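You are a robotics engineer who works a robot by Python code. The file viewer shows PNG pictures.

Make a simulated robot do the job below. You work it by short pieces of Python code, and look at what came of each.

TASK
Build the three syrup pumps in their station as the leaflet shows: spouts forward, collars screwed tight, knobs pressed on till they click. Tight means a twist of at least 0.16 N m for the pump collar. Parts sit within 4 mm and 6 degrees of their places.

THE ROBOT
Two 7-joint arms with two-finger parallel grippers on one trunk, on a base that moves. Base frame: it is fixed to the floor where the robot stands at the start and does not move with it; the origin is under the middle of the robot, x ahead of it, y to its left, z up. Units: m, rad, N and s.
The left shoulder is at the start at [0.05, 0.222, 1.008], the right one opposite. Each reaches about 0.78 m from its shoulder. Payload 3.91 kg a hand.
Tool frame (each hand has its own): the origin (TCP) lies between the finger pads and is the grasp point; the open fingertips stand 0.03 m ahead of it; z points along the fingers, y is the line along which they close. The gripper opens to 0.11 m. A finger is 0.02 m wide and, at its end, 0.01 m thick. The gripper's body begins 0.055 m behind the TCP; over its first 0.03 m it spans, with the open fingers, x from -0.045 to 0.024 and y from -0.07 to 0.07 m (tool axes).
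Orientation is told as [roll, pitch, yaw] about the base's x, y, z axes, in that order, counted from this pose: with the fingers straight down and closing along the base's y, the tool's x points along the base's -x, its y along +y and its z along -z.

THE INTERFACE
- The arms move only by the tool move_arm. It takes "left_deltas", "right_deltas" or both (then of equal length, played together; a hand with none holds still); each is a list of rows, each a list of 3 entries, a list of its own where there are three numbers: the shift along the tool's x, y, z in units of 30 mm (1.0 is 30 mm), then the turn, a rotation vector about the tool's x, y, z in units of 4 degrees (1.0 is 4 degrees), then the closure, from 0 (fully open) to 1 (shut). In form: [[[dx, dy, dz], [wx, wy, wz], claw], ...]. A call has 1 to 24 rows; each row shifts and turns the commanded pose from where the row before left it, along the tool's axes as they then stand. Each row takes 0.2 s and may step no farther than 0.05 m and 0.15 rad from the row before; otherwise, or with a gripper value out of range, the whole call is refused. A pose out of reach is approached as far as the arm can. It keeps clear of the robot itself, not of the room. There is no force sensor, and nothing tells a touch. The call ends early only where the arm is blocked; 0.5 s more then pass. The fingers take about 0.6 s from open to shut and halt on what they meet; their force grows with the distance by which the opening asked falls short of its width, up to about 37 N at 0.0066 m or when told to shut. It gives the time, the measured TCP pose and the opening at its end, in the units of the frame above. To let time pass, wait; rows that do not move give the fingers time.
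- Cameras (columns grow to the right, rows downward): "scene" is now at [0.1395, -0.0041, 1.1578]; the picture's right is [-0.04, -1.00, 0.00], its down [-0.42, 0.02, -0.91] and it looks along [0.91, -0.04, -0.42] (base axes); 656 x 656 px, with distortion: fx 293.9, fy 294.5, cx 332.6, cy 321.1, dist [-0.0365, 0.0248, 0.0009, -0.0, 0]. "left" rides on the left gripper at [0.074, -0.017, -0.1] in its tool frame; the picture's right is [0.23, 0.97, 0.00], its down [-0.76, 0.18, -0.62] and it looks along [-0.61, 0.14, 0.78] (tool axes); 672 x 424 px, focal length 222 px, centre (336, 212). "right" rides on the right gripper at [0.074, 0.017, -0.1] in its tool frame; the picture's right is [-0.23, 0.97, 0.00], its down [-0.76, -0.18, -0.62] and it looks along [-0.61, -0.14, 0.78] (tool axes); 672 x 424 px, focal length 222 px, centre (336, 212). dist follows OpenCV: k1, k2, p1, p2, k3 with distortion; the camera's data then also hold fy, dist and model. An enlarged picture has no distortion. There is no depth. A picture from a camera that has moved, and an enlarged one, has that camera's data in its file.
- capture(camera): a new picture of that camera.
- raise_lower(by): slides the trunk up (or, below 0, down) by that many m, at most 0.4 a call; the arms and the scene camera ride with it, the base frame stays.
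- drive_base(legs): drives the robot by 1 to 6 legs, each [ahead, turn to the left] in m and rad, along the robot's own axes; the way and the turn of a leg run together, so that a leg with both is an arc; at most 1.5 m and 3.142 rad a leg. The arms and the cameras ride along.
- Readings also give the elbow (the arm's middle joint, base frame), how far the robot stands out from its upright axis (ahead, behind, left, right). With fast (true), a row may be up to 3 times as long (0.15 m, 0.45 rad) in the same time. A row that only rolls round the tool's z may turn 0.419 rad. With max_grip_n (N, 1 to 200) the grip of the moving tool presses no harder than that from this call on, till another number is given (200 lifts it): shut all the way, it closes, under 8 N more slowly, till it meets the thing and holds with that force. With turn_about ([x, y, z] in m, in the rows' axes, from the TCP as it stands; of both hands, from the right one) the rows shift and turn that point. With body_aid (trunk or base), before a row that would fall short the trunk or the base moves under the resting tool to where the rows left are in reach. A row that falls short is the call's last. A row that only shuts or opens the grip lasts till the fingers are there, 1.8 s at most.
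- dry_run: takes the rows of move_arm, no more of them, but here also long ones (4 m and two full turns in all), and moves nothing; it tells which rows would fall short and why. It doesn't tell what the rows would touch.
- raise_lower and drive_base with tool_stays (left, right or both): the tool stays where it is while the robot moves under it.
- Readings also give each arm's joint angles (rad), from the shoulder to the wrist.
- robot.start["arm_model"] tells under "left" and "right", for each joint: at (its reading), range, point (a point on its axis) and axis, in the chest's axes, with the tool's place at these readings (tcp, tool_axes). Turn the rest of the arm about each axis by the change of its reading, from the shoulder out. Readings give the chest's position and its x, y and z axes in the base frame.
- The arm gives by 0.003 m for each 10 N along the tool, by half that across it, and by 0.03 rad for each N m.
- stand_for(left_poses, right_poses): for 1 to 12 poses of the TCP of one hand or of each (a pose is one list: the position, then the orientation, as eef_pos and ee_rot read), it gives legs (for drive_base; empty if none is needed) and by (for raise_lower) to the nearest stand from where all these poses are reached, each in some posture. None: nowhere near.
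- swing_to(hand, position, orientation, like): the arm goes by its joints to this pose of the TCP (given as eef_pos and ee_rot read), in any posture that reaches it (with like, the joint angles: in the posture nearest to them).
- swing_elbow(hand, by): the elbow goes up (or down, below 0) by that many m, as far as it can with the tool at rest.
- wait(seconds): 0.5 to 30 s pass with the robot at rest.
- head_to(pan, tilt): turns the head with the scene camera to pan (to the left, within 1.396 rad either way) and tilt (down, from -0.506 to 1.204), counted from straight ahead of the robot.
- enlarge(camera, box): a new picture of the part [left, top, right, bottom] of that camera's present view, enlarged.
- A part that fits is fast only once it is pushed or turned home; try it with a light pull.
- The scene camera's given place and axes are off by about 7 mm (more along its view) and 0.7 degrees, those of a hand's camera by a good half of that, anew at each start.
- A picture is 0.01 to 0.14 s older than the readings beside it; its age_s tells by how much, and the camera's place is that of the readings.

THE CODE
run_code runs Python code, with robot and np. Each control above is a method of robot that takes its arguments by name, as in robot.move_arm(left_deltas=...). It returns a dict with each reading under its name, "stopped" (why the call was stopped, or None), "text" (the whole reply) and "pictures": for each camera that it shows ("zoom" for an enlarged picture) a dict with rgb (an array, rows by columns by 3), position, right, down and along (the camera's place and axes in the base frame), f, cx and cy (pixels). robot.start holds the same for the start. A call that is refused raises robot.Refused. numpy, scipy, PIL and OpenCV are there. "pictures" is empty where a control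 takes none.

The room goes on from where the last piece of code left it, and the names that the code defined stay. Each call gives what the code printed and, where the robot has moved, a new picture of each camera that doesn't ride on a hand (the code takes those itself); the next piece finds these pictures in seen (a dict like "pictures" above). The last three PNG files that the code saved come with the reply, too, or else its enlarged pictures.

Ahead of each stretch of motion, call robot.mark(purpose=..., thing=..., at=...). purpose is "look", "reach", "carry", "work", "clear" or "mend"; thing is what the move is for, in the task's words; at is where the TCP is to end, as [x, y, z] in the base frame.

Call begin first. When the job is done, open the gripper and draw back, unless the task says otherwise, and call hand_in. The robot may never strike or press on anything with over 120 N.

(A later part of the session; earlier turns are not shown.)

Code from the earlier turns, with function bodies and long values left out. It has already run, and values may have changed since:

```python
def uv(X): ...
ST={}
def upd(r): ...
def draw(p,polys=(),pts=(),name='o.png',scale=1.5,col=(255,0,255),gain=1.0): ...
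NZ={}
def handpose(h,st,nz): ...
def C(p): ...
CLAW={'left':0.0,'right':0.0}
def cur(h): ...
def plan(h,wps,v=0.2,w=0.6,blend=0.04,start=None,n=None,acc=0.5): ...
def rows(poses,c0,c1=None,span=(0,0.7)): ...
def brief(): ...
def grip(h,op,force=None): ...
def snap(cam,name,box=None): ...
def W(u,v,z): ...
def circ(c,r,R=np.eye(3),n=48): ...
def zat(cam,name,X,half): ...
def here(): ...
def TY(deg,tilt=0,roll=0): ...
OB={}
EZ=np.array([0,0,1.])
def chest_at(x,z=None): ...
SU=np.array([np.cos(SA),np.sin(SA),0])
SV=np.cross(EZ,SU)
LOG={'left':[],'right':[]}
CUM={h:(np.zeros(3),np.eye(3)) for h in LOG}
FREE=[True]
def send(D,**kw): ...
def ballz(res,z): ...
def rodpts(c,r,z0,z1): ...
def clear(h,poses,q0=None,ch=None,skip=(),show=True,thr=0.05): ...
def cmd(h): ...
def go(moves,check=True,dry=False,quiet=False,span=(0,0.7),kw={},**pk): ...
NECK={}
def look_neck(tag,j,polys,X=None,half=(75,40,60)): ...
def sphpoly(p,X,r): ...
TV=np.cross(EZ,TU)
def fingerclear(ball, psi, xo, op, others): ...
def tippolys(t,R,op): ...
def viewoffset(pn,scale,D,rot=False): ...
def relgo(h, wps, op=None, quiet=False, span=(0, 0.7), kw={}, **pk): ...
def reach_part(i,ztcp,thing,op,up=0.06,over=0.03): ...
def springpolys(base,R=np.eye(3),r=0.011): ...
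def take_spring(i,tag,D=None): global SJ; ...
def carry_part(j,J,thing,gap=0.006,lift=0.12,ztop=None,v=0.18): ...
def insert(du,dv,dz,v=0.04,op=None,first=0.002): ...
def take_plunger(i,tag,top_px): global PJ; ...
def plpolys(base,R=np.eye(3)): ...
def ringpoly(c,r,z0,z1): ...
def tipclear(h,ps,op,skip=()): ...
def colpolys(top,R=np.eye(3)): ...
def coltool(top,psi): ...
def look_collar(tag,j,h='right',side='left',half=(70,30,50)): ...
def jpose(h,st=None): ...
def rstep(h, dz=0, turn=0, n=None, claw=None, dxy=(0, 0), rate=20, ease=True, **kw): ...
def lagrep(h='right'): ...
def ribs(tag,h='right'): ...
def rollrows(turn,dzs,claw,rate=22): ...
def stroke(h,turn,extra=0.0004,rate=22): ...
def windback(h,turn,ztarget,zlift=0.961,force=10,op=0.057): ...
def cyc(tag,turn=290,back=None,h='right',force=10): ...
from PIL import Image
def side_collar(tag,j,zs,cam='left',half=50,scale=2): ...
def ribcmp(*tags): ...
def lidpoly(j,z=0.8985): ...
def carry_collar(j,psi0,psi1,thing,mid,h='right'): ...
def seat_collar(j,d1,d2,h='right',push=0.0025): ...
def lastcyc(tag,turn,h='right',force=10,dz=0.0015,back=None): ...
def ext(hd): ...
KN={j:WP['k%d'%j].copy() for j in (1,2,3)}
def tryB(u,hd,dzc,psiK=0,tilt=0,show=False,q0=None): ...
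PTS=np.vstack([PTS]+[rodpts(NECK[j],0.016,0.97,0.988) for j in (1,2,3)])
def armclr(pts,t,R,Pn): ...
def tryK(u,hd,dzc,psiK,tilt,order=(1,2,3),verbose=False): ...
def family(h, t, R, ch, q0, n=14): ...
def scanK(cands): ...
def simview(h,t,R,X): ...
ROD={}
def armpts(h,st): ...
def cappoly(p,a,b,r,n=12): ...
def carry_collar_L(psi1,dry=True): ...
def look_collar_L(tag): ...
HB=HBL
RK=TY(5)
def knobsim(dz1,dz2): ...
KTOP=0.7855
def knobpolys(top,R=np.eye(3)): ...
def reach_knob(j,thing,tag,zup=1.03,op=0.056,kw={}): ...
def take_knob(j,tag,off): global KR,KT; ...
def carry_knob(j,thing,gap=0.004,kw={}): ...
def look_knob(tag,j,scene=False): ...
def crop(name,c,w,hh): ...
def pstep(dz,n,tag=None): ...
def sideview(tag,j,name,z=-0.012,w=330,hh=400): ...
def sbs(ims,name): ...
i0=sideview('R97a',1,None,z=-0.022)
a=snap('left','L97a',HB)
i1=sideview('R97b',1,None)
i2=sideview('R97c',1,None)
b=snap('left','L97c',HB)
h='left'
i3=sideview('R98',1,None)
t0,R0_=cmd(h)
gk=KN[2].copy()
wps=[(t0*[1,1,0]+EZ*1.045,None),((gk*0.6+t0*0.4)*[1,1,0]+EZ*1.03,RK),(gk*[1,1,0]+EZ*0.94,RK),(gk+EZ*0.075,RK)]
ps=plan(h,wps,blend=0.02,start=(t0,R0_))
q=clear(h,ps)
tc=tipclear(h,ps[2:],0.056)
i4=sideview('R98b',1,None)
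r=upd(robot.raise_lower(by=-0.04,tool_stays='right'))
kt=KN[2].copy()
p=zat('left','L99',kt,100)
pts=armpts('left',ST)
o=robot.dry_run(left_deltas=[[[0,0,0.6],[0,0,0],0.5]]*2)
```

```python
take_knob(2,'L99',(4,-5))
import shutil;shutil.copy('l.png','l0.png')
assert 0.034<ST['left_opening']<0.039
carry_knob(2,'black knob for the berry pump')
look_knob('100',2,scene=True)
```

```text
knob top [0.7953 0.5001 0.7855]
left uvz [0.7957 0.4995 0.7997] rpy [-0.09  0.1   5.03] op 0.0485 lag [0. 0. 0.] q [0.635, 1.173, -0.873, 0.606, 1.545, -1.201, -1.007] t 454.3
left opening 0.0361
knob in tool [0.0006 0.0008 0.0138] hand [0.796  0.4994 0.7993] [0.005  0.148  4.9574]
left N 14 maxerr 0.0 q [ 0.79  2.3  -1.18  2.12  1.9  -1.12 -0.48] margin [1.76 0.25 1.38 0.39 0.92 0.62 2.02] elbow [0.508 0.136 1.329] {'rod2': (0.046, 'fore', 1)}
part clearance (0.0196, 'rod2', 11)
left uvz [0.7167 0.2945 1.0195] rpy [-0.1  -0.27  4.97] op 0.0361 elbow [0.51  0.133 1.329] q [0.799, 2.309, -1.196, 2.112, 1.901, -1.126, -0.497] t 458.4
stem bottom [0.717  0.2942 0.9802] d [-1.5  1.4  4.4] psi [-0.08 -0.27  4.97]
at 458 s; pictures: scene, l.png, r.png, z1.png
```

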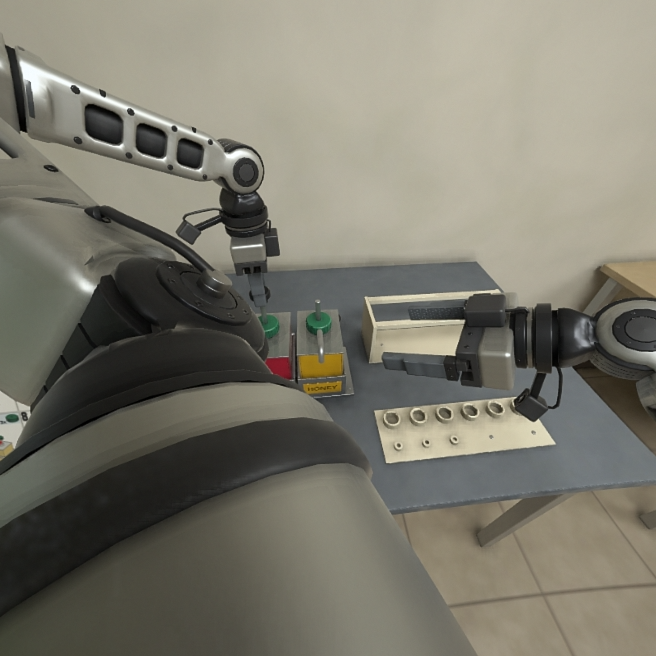

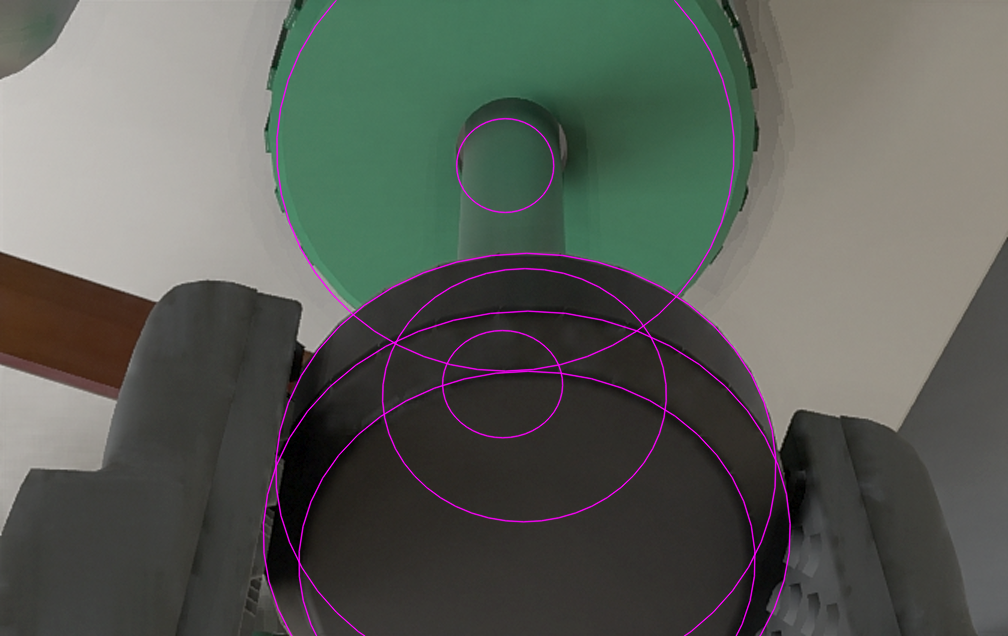

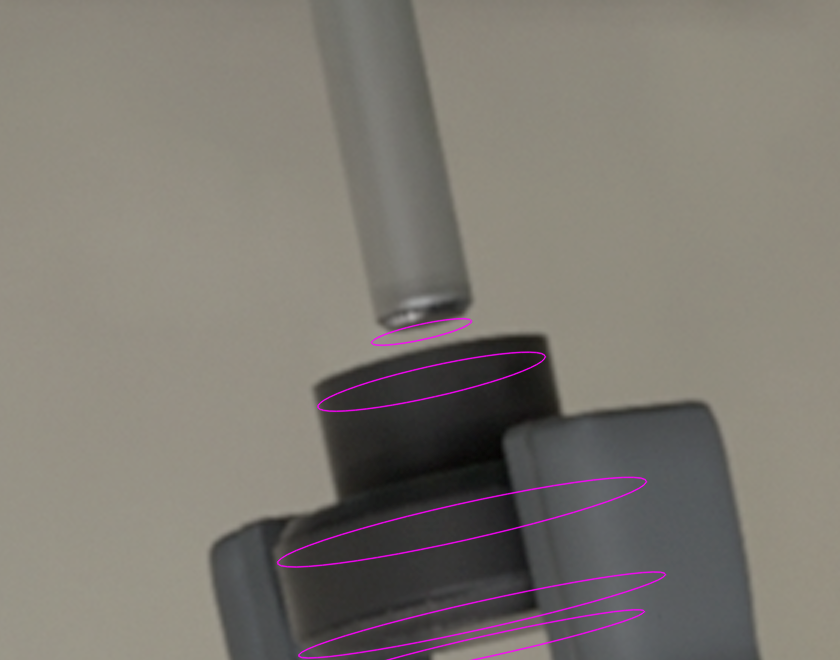

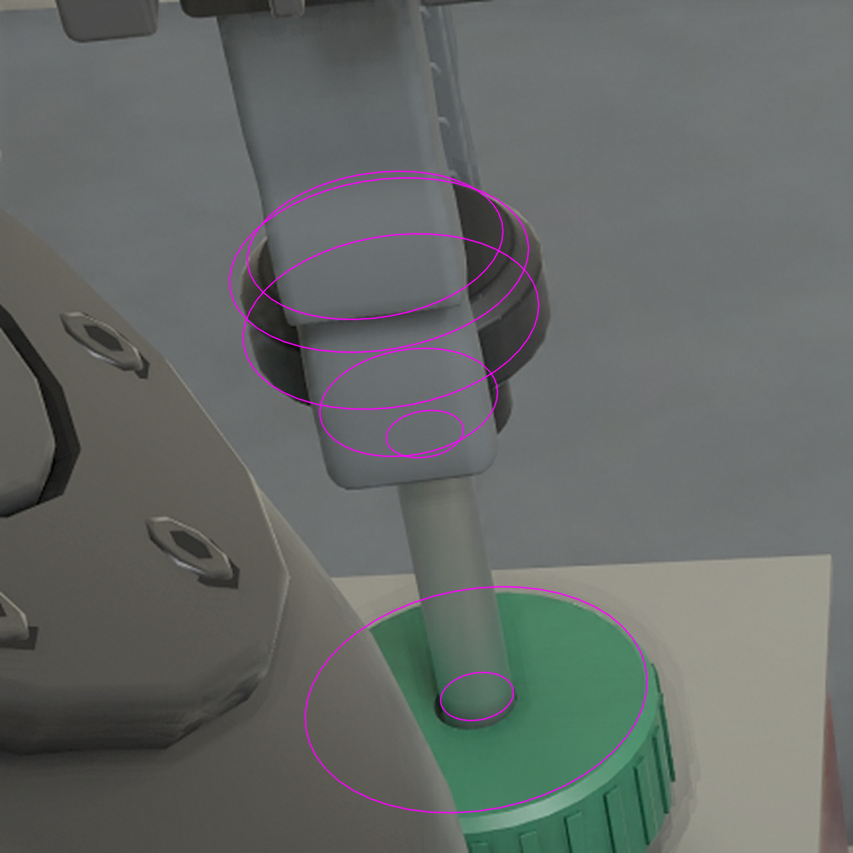

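```python
def press_knob(j,corr,thing,over=0.008):
    h='left';FREE[0]=False
    t,R=cur(h);zb=handpose(h,ST,NZ)[0][2]-KT[2]-0.0255;dz=zb-0.9637
    robot.mark(purpose='work',thing=thing,at=list(map(float,t-EZ*dz)))
    a=SU*corr[0]+SV*corr[1]
    send({h:rows(plan(h,[(t+a-EZ*0.0015,R),(t+a-EZ*(dz+over),R)],start=(t,R),v=0.022,blend=0.001),CLAW[h])})
    t=jpose(h)[0];print('z',t[2],'stem bottom',t[2]-KT[2]-0.0255,'lag',(t[2]-cmd(h)[0][2])*1000,uv(t))
press_knob(2,(0.0004,-0.0010),'press the knob on the berry pump')
j0=sideview('R101',2,None,z=-0.022);sbs([j0],'r.png');b=snap('left','L101',HB);Image.fromarray(b['rgb']).save('l.png')
```

```text
z 1.0036901875839204 stem bottom 0.9644157228244348 lag 8.879118060570956 [0.718  0.2924 1.0037]
at 460 s; pictures: scene, r.png, l.png
```

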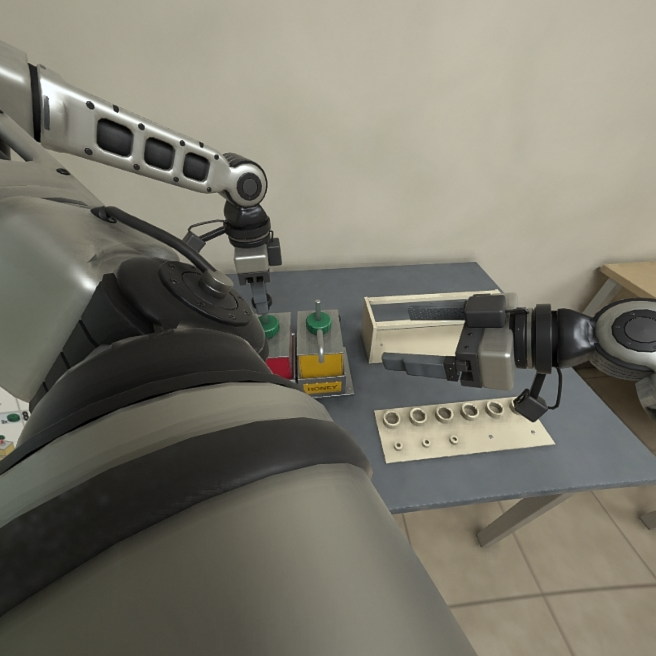

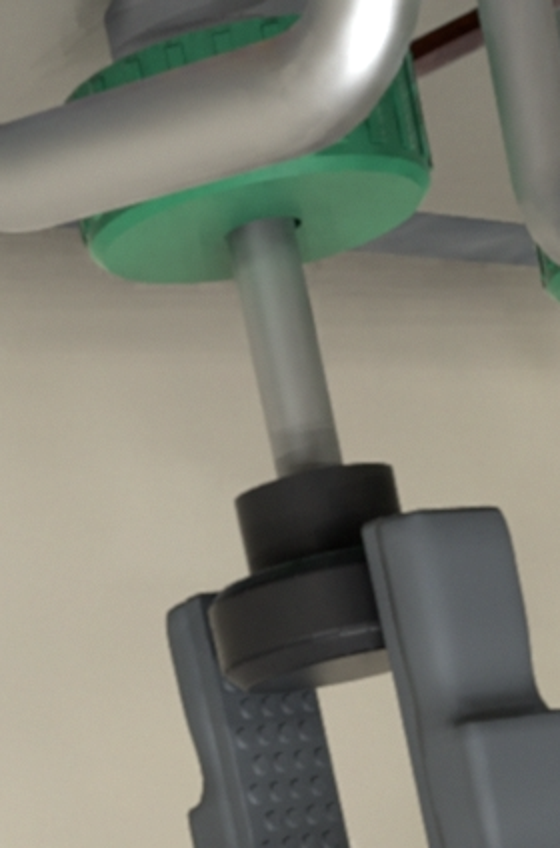

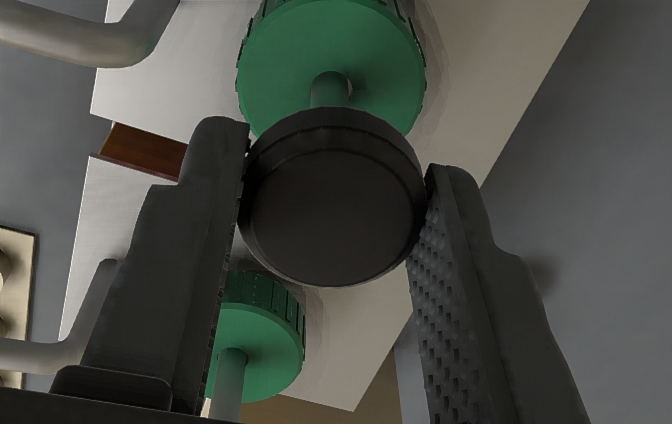

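```python
h='left'
robot.mark(purpose='work',thing='light pull on the knob of the berry pump',at=list(map(float,cur(h)[0]+EZ*0.015)))
zrest=jpose(h)[0][2]
lag=pstep(-(zrest+0.0155-cmd(h)[0][2]),5)
j1=sideview('R102',2,None);sbs([j0,j1],'r.png')
```

```text
cmd 1.0192  z 1.0194  lag 0.3  stem bottom 0.9802 op 0.0361 [0.7189 0.2923]
at 462 s; pictures: scene, r.png
```

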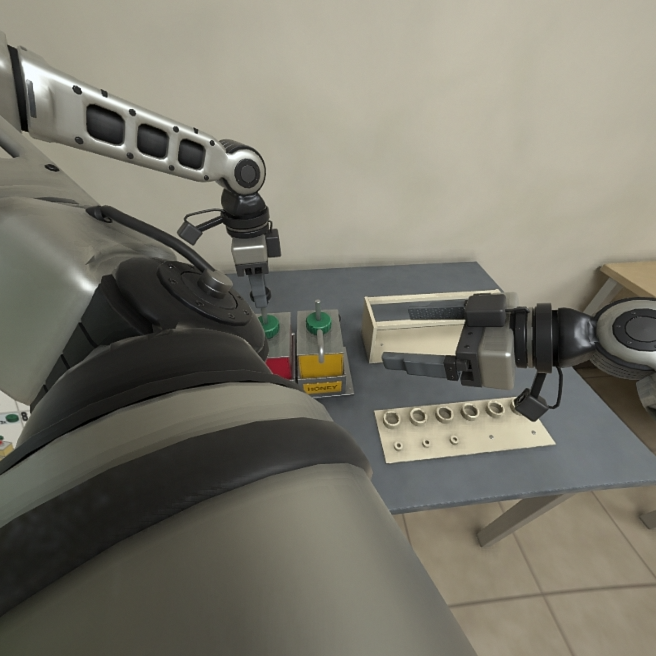

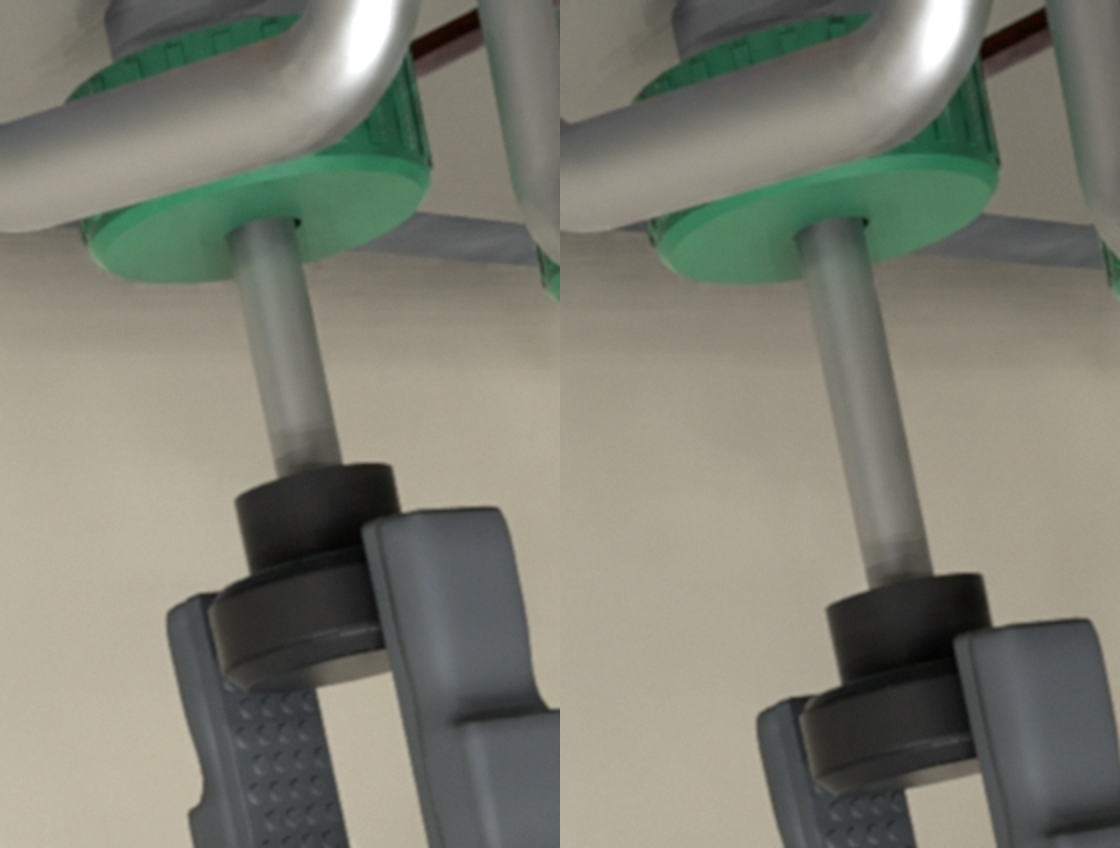

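```python
lag=pstep(cmd(h)[0][2]-zrest+0.0003,4)
robot.mark(purpose='clear',thing='knob of the berry pump',at=list(map(float,cur(h)[0]+EZ*0.04)))
FREE[0]=True
grip(h,0.056)
OB['knob2']=rodpts(ROD[2],0.019,0.975,0.99)
t0,R0_=cmd(h);gk=KN[3].copy();gk[2]=0.80
for psi in (5,-15):
    Rr=TY(psi)
    wps=[(t0*[1,1,0]+EZ*1.045,None),((gk*0.65+t0*0.35)*[1,1,0]+EZ*1.035,Rr),(gk*[1,1,0]+EZ*0.93,Rr),(gk+EZ*0.035,Rr)]
    ps=plan(h,wps+[(gk,Rr)],blend=0.025,start=(t0,R0_));clear(h,ps);print(tipclear(h,ps[2:],0.056))
```

```text
cmd 1.0034  z 1.0041  lag 0.7  stem bottom 0.9648 op 0.0361 [0.7192 0.2924]
left opening 0.0559
left N 14 maxerr 0.0 q [ 0.57  1.09 -0.65  0.84  1.29 -1.29 -0.73] margin [1.68 0.24 1.35 0.39 0.92 0.46 2.27] elbow [0.7   0.246 1.076] {'station': (0.036, 'body', 14), 'rack': (0.029, 'body', 12), 'pumps': (0.03, 'body', 12), 'rod2': (0.03, 'fore', 14), 'rod3': (0.037, 'fore', 14), 'knob1': (0.042, 'elbow', 14), 'knob2': (0.013, 'fore', 14)}
(0.0169, 'knob2', 0)
left N 14 maxerr 0.0 q [ 0.59  1.11 -0.71  0.84  1.32 -1.27 -1.08] margin [1.74 0.24 1.35 0.39 0.92 0.47 1.92] elbow [0.7   0.248 1.079] {'station': (0.035, 'body', 14), 'rack': (0.032, 'body', 12), 'pumps': (0.03, 'body', 12), 'rod2': (0.032, 'fore', 14), 'rod3': (0.038, 'fore', 14), 'knob1': (0.045, 'elbow', 14), 'knob2': (0.016, 'fore', 14)}
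(0.0172, 'knob2', 0)
at 463 s; pictures: scene
```

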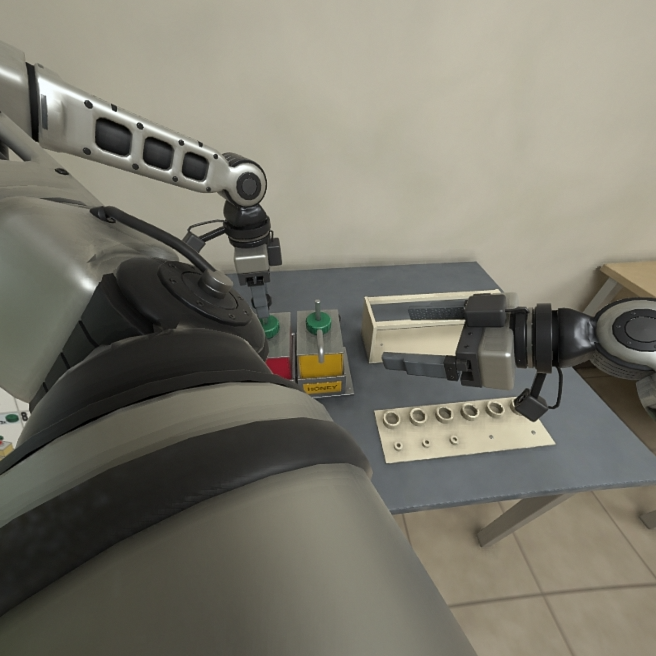

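```python
reach_knob(3,'black knob for the honey pump','L103',zup=1.045)
pts=armpts('left',ST);print('knob2 clearance',armclr(pts,*cur('left'),OB['knob2']),uv(pts[3]))
p=zat('right','R103',ROD[2]+EZ*0.03,100)
```

```text
left N 14 maxerr 0.0 q [ 0.57  1.09 -0.65  0.84  1.29 -1.29 -0.73] margin [1.68 0.24 1.35 0.39 0.92 0.46 2.27] elbow [0.7   0.246 1.076] {'station': (0.036, 'body', 14), 'rack': (0.029, 'body', 12), 'pumps': (0.03, 'body', 12), 'rod2': (0.03, 'fore', 14), 'rod3': (0.037, 'fore', 14), 'knob1': (0.042, 'elbow', 14), 'knob2': (0.013, 'fore', 14)}
tips (0.0228, 'knob2', 0)
left uvz [0.8737 0.461  0.8337] rpy [0.15 0.19 5.08] op 0.0559 elbow [0.688 0.25  1.09 ] q [0.559, 1.157, -0.611, 0.944, 1.288, -1.361, -0.688] t 466.4
arm clearance 0.03332954767100964
left N 6 maxerr 0.0 q [ 0.56  1.09 -0.63  0.84  1.27 -1.3  -0.74] margin [1.71 1.41 1.94 0.81 1.58 0.65 2.27] elbow [0.7   0.245 1.074] {'station': (0.036, 'body', 6), 'rack': (0.029, 'body', 1), 'pumps': (0.03, 'body', 5), 'rod2': (0.028, 'fore', 6), 'rod3': (0.036, 'fore', 6), 'knob1': (0.041, 'elbow', 5), 'knob2': (0.012, 'fore', 6)}
knob2 clearance 0.030417761468653104 [0.6876 0.2504 1.0897]
at 466 s; pictures: scene, l.png
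```

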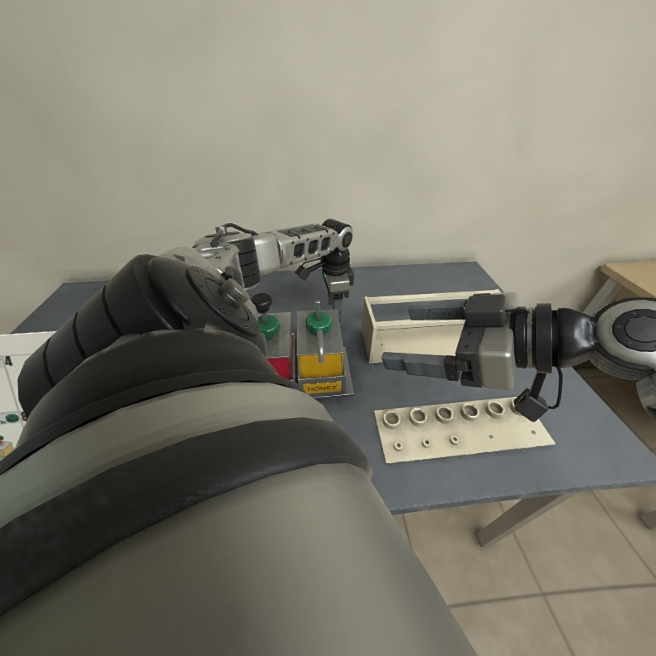

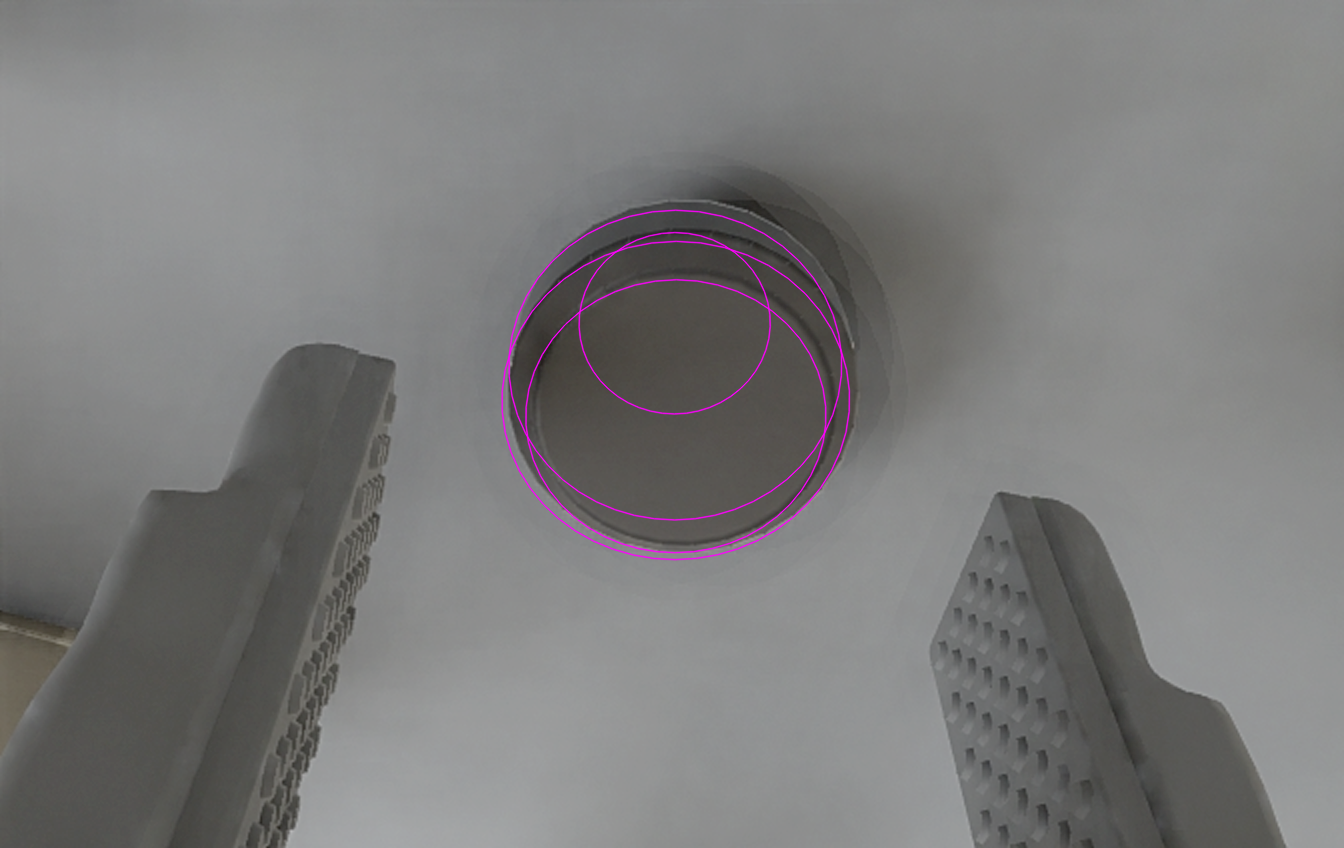

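```python
p=C('R103');draw(p,cappoly(p,pts[3],pts[5],0.035)+[circ(ROD[2]+EZ*0.0138,0.016)],pts=[pts[3]],name='r.png',scale=2,gain=1.3)
```

```text
at 466 s; pictures: r.png
```

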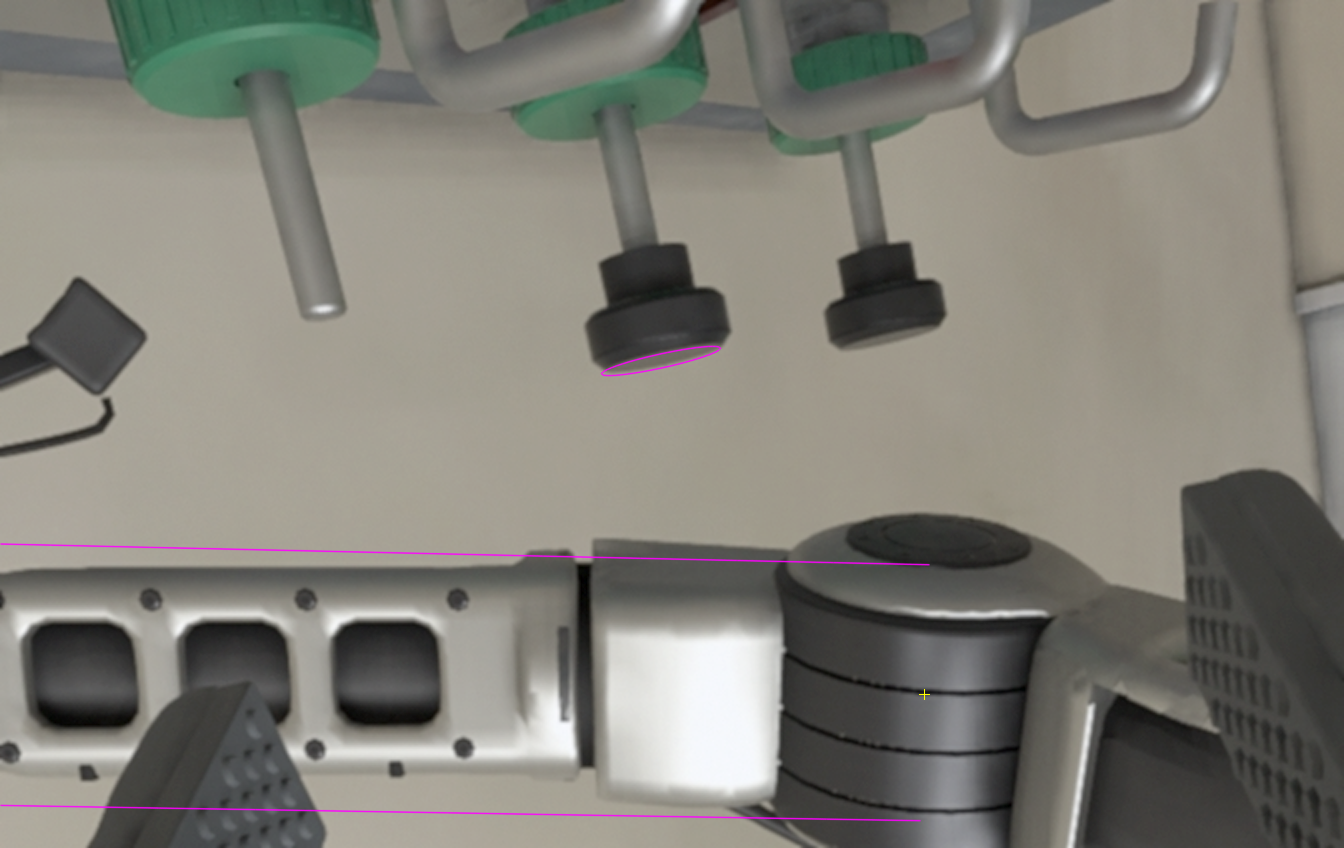

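```python
take_knob(3,'L103',(7,-10))
shutil.copy('l.png','l0.png')
assert 0.034<ST['left_opening']<0.039
carry_knob(3,'black knob for the honey pump')
look_knob('104',3,scene=True)
```

```text
knob top [0.8721 0.4606 0.7855]
left uvz [0.8723 0.4602 0.8008] rpy [-0.13 -0.45  5.  ] op 0.0485 lag [ 0.4 -0.1 -0.3] q [0.543, 1.094, -0.614, 0.852, 1.278, -1.292, -0.738] t 468.0
left opening 0.0359
knob in tool [0.0004 0.     0.014 ] hand [0.8724 0.4606 0.7995] [-0.0829 -0.3596  5.001 ]
left N 13 maxerr 0.0 q [ 0.58  2.01 -0.81  2.06  1.83 -1.25 -0.17] margin [1.62 0.54 1.76 0.46 1.   0.47 2.28] elbow [0.561 0.203 1.295] {'station': (0.042, 'body', 1), 'rack': (0.031, 'body', 2), 'pumps': (0.031, 'body', 2), 'rod2': (0.032, 'fore', 1), 'rod3': (0.042, 'fore', 1), 'knob1': (0.041, 'elbow', 1), 'knob2': (0.016, 'fore', 1)}
part clearance (0.0191, 'rod3', 10)
left uvz [0.8218 0.291  1.0212] rpy [0.08 0.1  4.98] op 0.0359 elbow [0.56  0.203 1.294] q [0.595, 2.011, -0.813, 2.059, 1.82, -1.262, -0.164] t 471.8
stem bottom [0.8213 0.2908 0.9812] d [-0.9 -0.3  5.7] psi [0.1  0.16 4.99]
at 472 s; pictures: scene, l.png, r.png, z1.png
```

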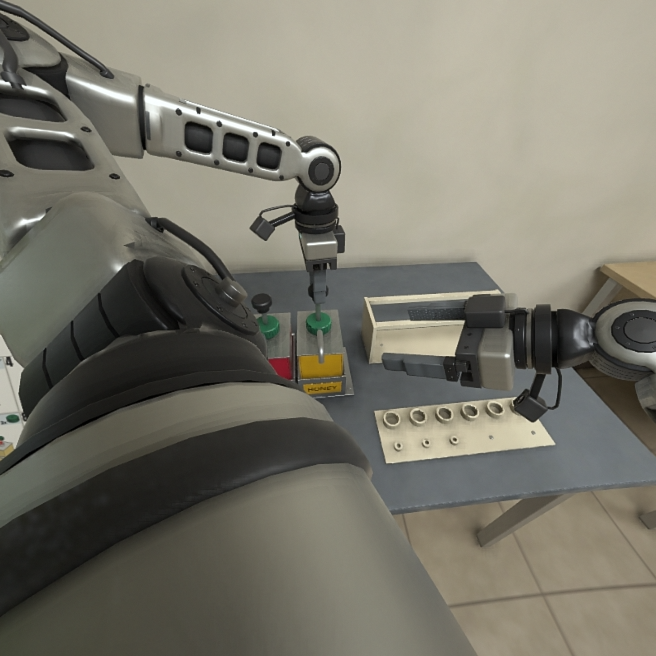

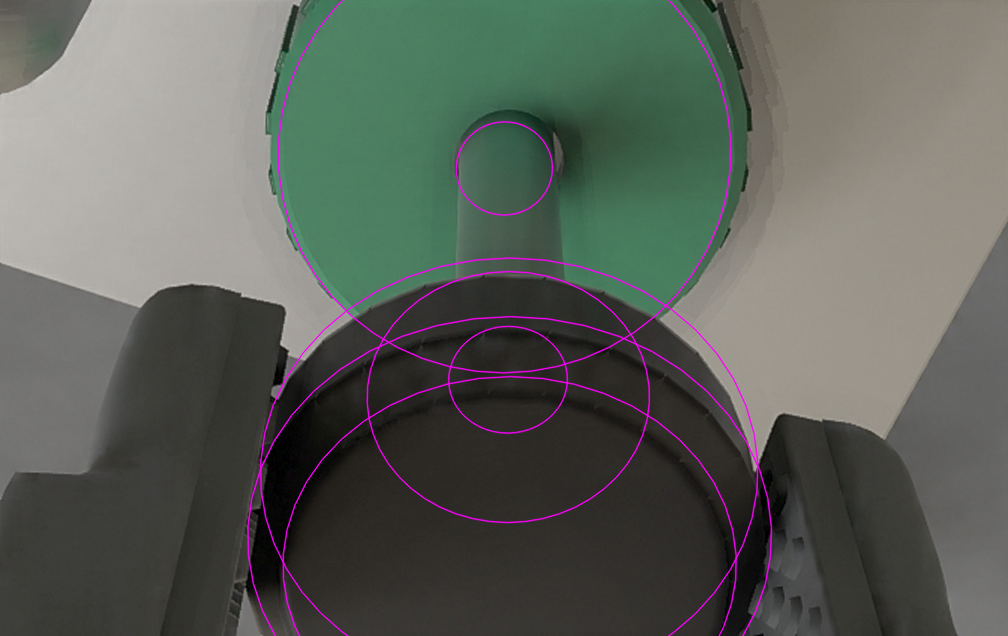

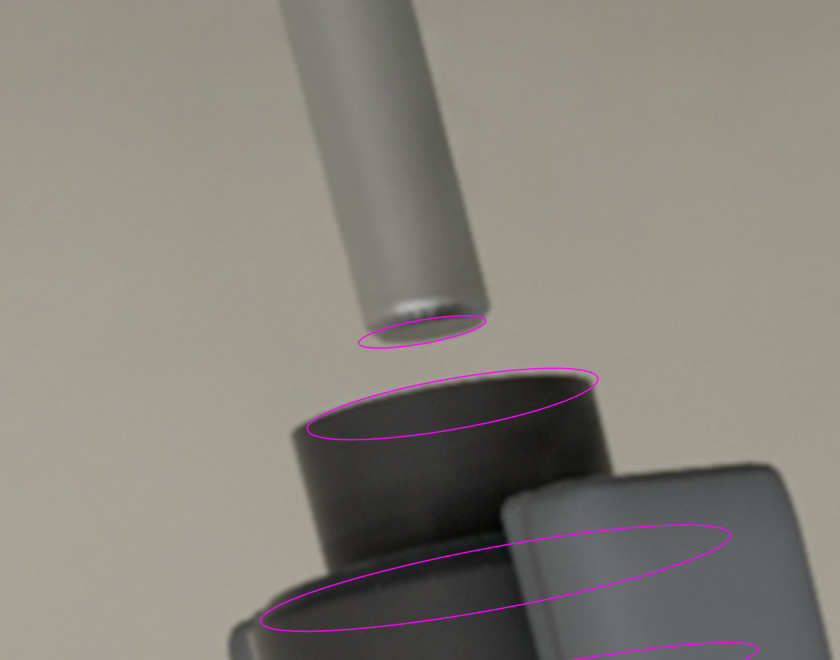

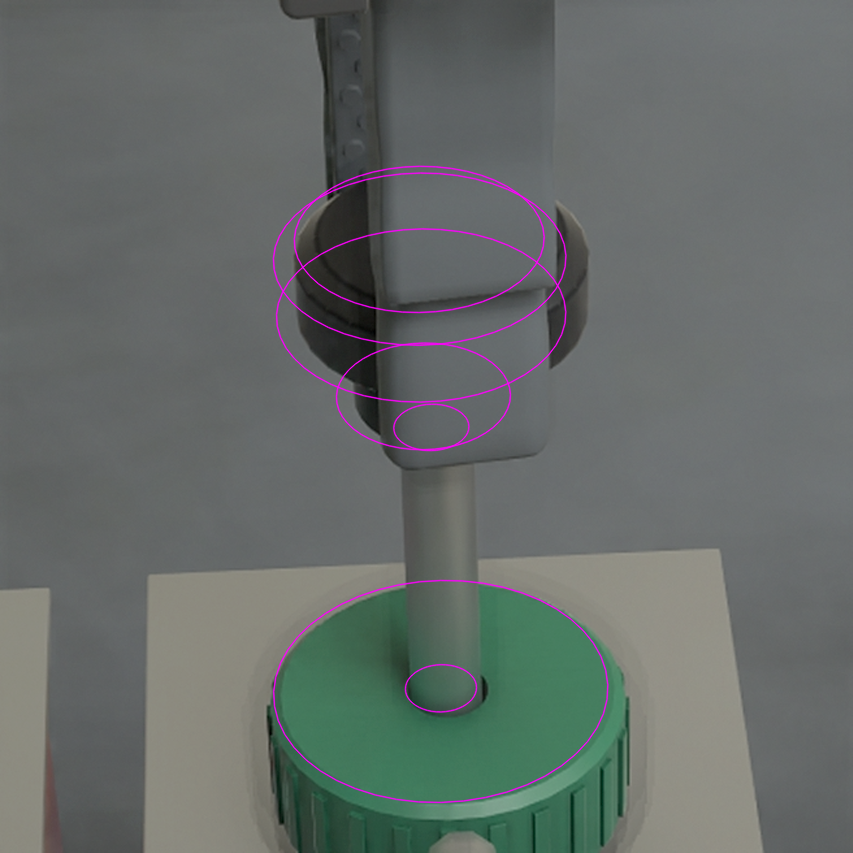

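```python
press_knob(3,(-0.0013,0.0002),'press the knob on the honey pump')
k0=sideview('R105',3,None,z=-0.018);sbs([k0],'r.png');b=snap('left','L105',HB);Image.fromarray(b['rgb']).save('l.png')
```

```text
z 1.0040350863060552 stem bottom 0.9644905473651532 lag 10.160344532466393 [0.8218 0.2914 1.004 ]
at 474 s; pictures: scene, r.png, l.png
```

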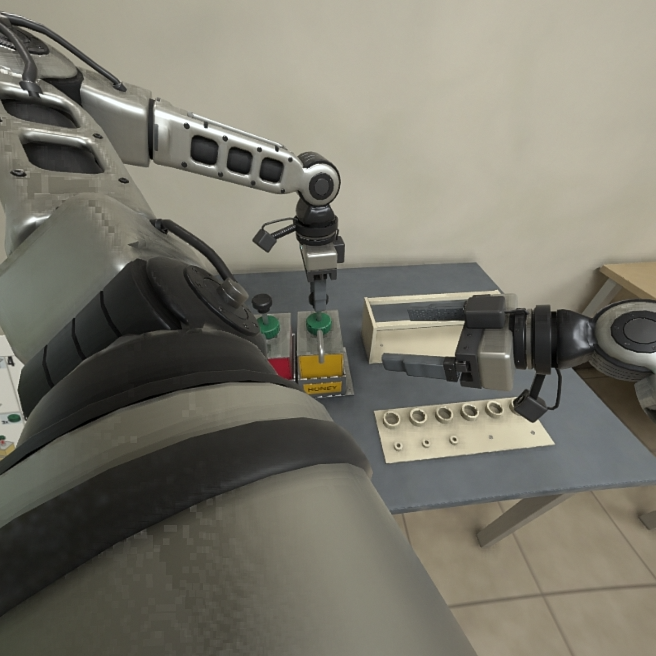

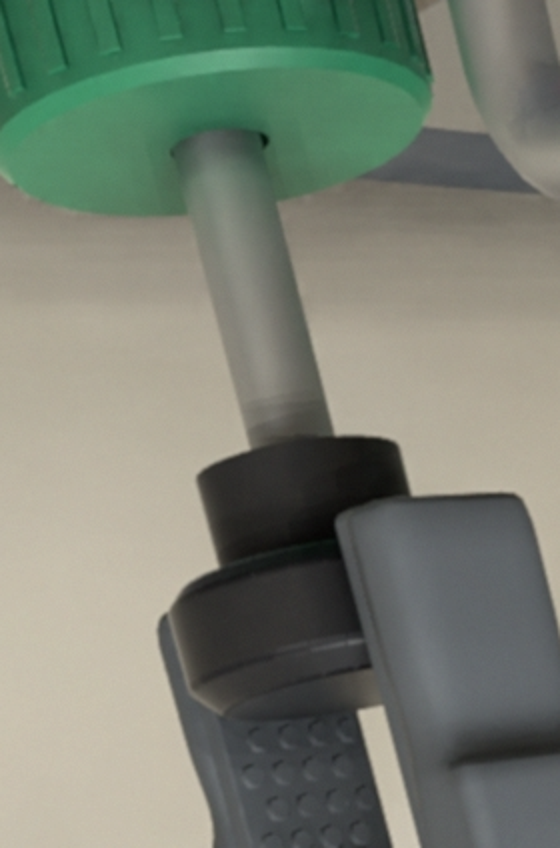

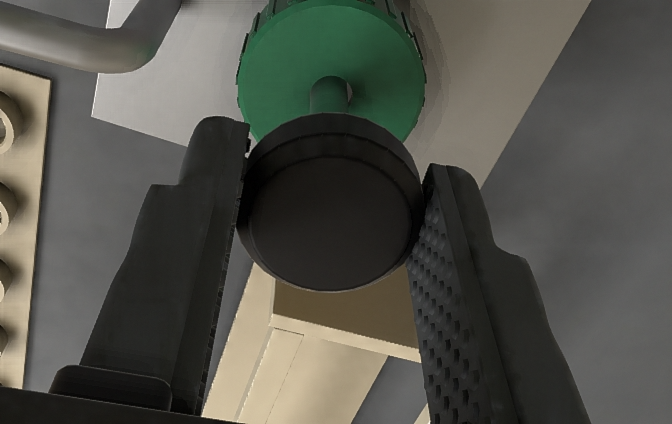

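```python
h='left'
robot.mark(purpose='work',thing='light pull on the knob of the honey pump',at=list(map(float,cur(h)[0]+EZ*0.015)))
zrest=jpose(h)[0][2]
lag=pstep(-(zrest+0.0155-cmd(h)[0][2]),5)
k1=sideview('R106',3,None);sbs([k0,k1],'r.png')
```

```text
cmd 1.0195  z 1.0189  lag -0.7  stem bottom 0.9793 op 0.0359 [0.8211 0.2908]
at 475 s; pictures: scene, r.png
```

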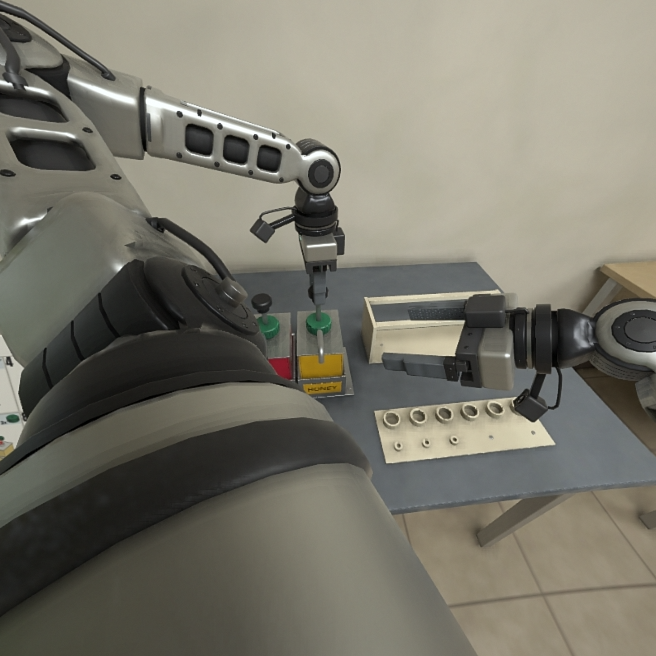

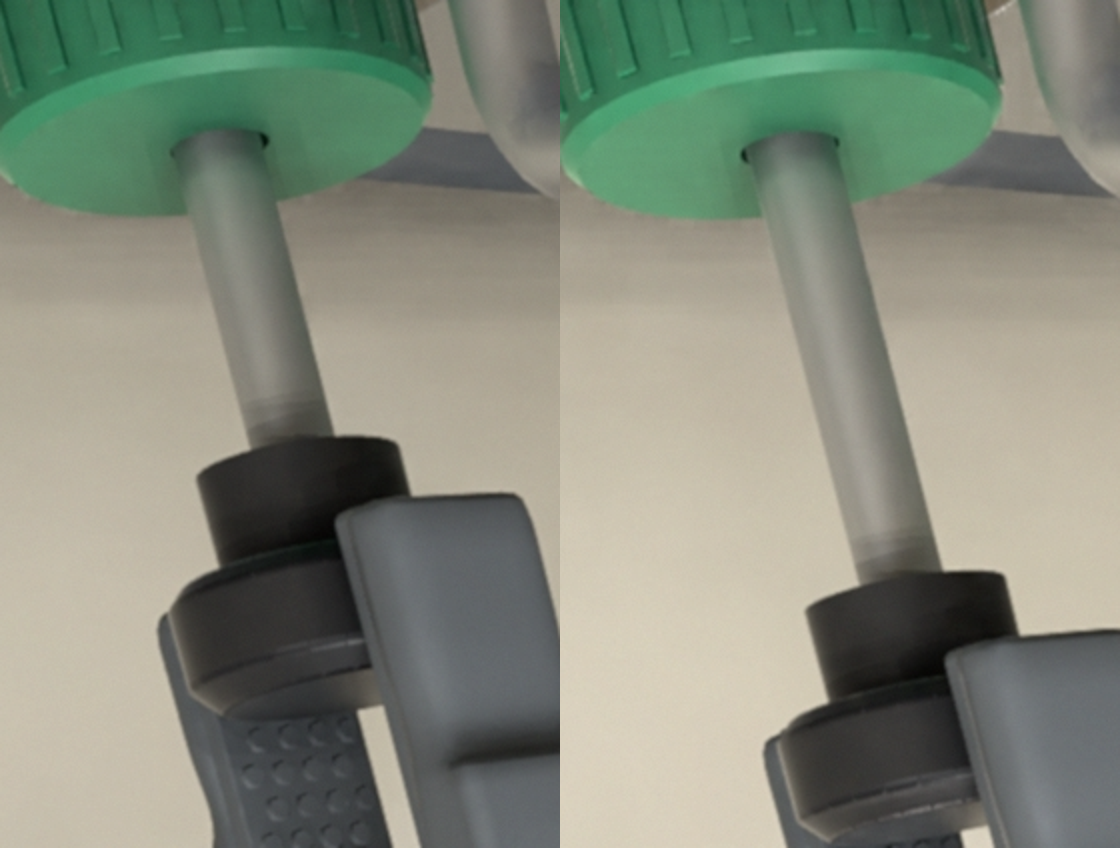

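```python
lag=pstep(cmd(h)[0][2]-zrest+0.0003,4)
t0,R0_=cmd(h);tf=W(0.80,0.29,1.15)
robot.mark(purpose='clear',thing='knob of the honey pump',at=tf.tolist())
FREE[0]=True
grip(h,0.056)
OB['knob3']=rodpts(ROD[3],0.019,0.975,0.99)
wps=[(t0*[1,1,0]+EZ*1.05,None),(tf,RK)]
clear(h,plan(h,wps,blend=0.02,start=(t0,R0_)))
go({h:(wps,0.10)},blend=0.02,span=(0.3,0.9))
p=zat('left','L107',NECK[2]-EZ*0.03-TV*0.01,190);draw(C(p),[lidpoly(j) for j in (1,2,3)],name='l.png',scale=2,gain=1.1)
p=zat('right','R107',NECK[2]+EZ*0.01,110);draw(C(p),[circ(ROD[j]+EZ*0.0138,0.016) for j in (1,2,3)],name='r.png',scale=2,gain=1.3)
p=zat('scene','S107',(NECK[2]+NECK[3])/2-EZ*0.03,75);draw(C(p),[],name='z1.png',scale=1.6,gain=1.2)
```

```text
cmd 1.0037  z 1.0039  lag 0.2  stem bottom 0.9644 op 0.0359 [0.8218 0.2918]
left opening 0.0562
left N 7 maxerr 0.0 q [ 0.68  2.16 -0.56  1.96  2.07 -1.59 -0.28] margin [1.74 0.4  1.73 0.45 0.8  0.42 2.72] elbow [0.538 0.169 1.325] {}
left uvz [0.7995 0.2906 1.1508] rpy [ 0.03 -0.11  4.93] op 0.1003 elbow [0.538 0.168 1.324] q [0.693, 2.159, -0.557, 1.955, 2.063, -1.599, -0.286] t 478.5
at 479 s; pictures: scene, l.png, r.png, z1.png
```

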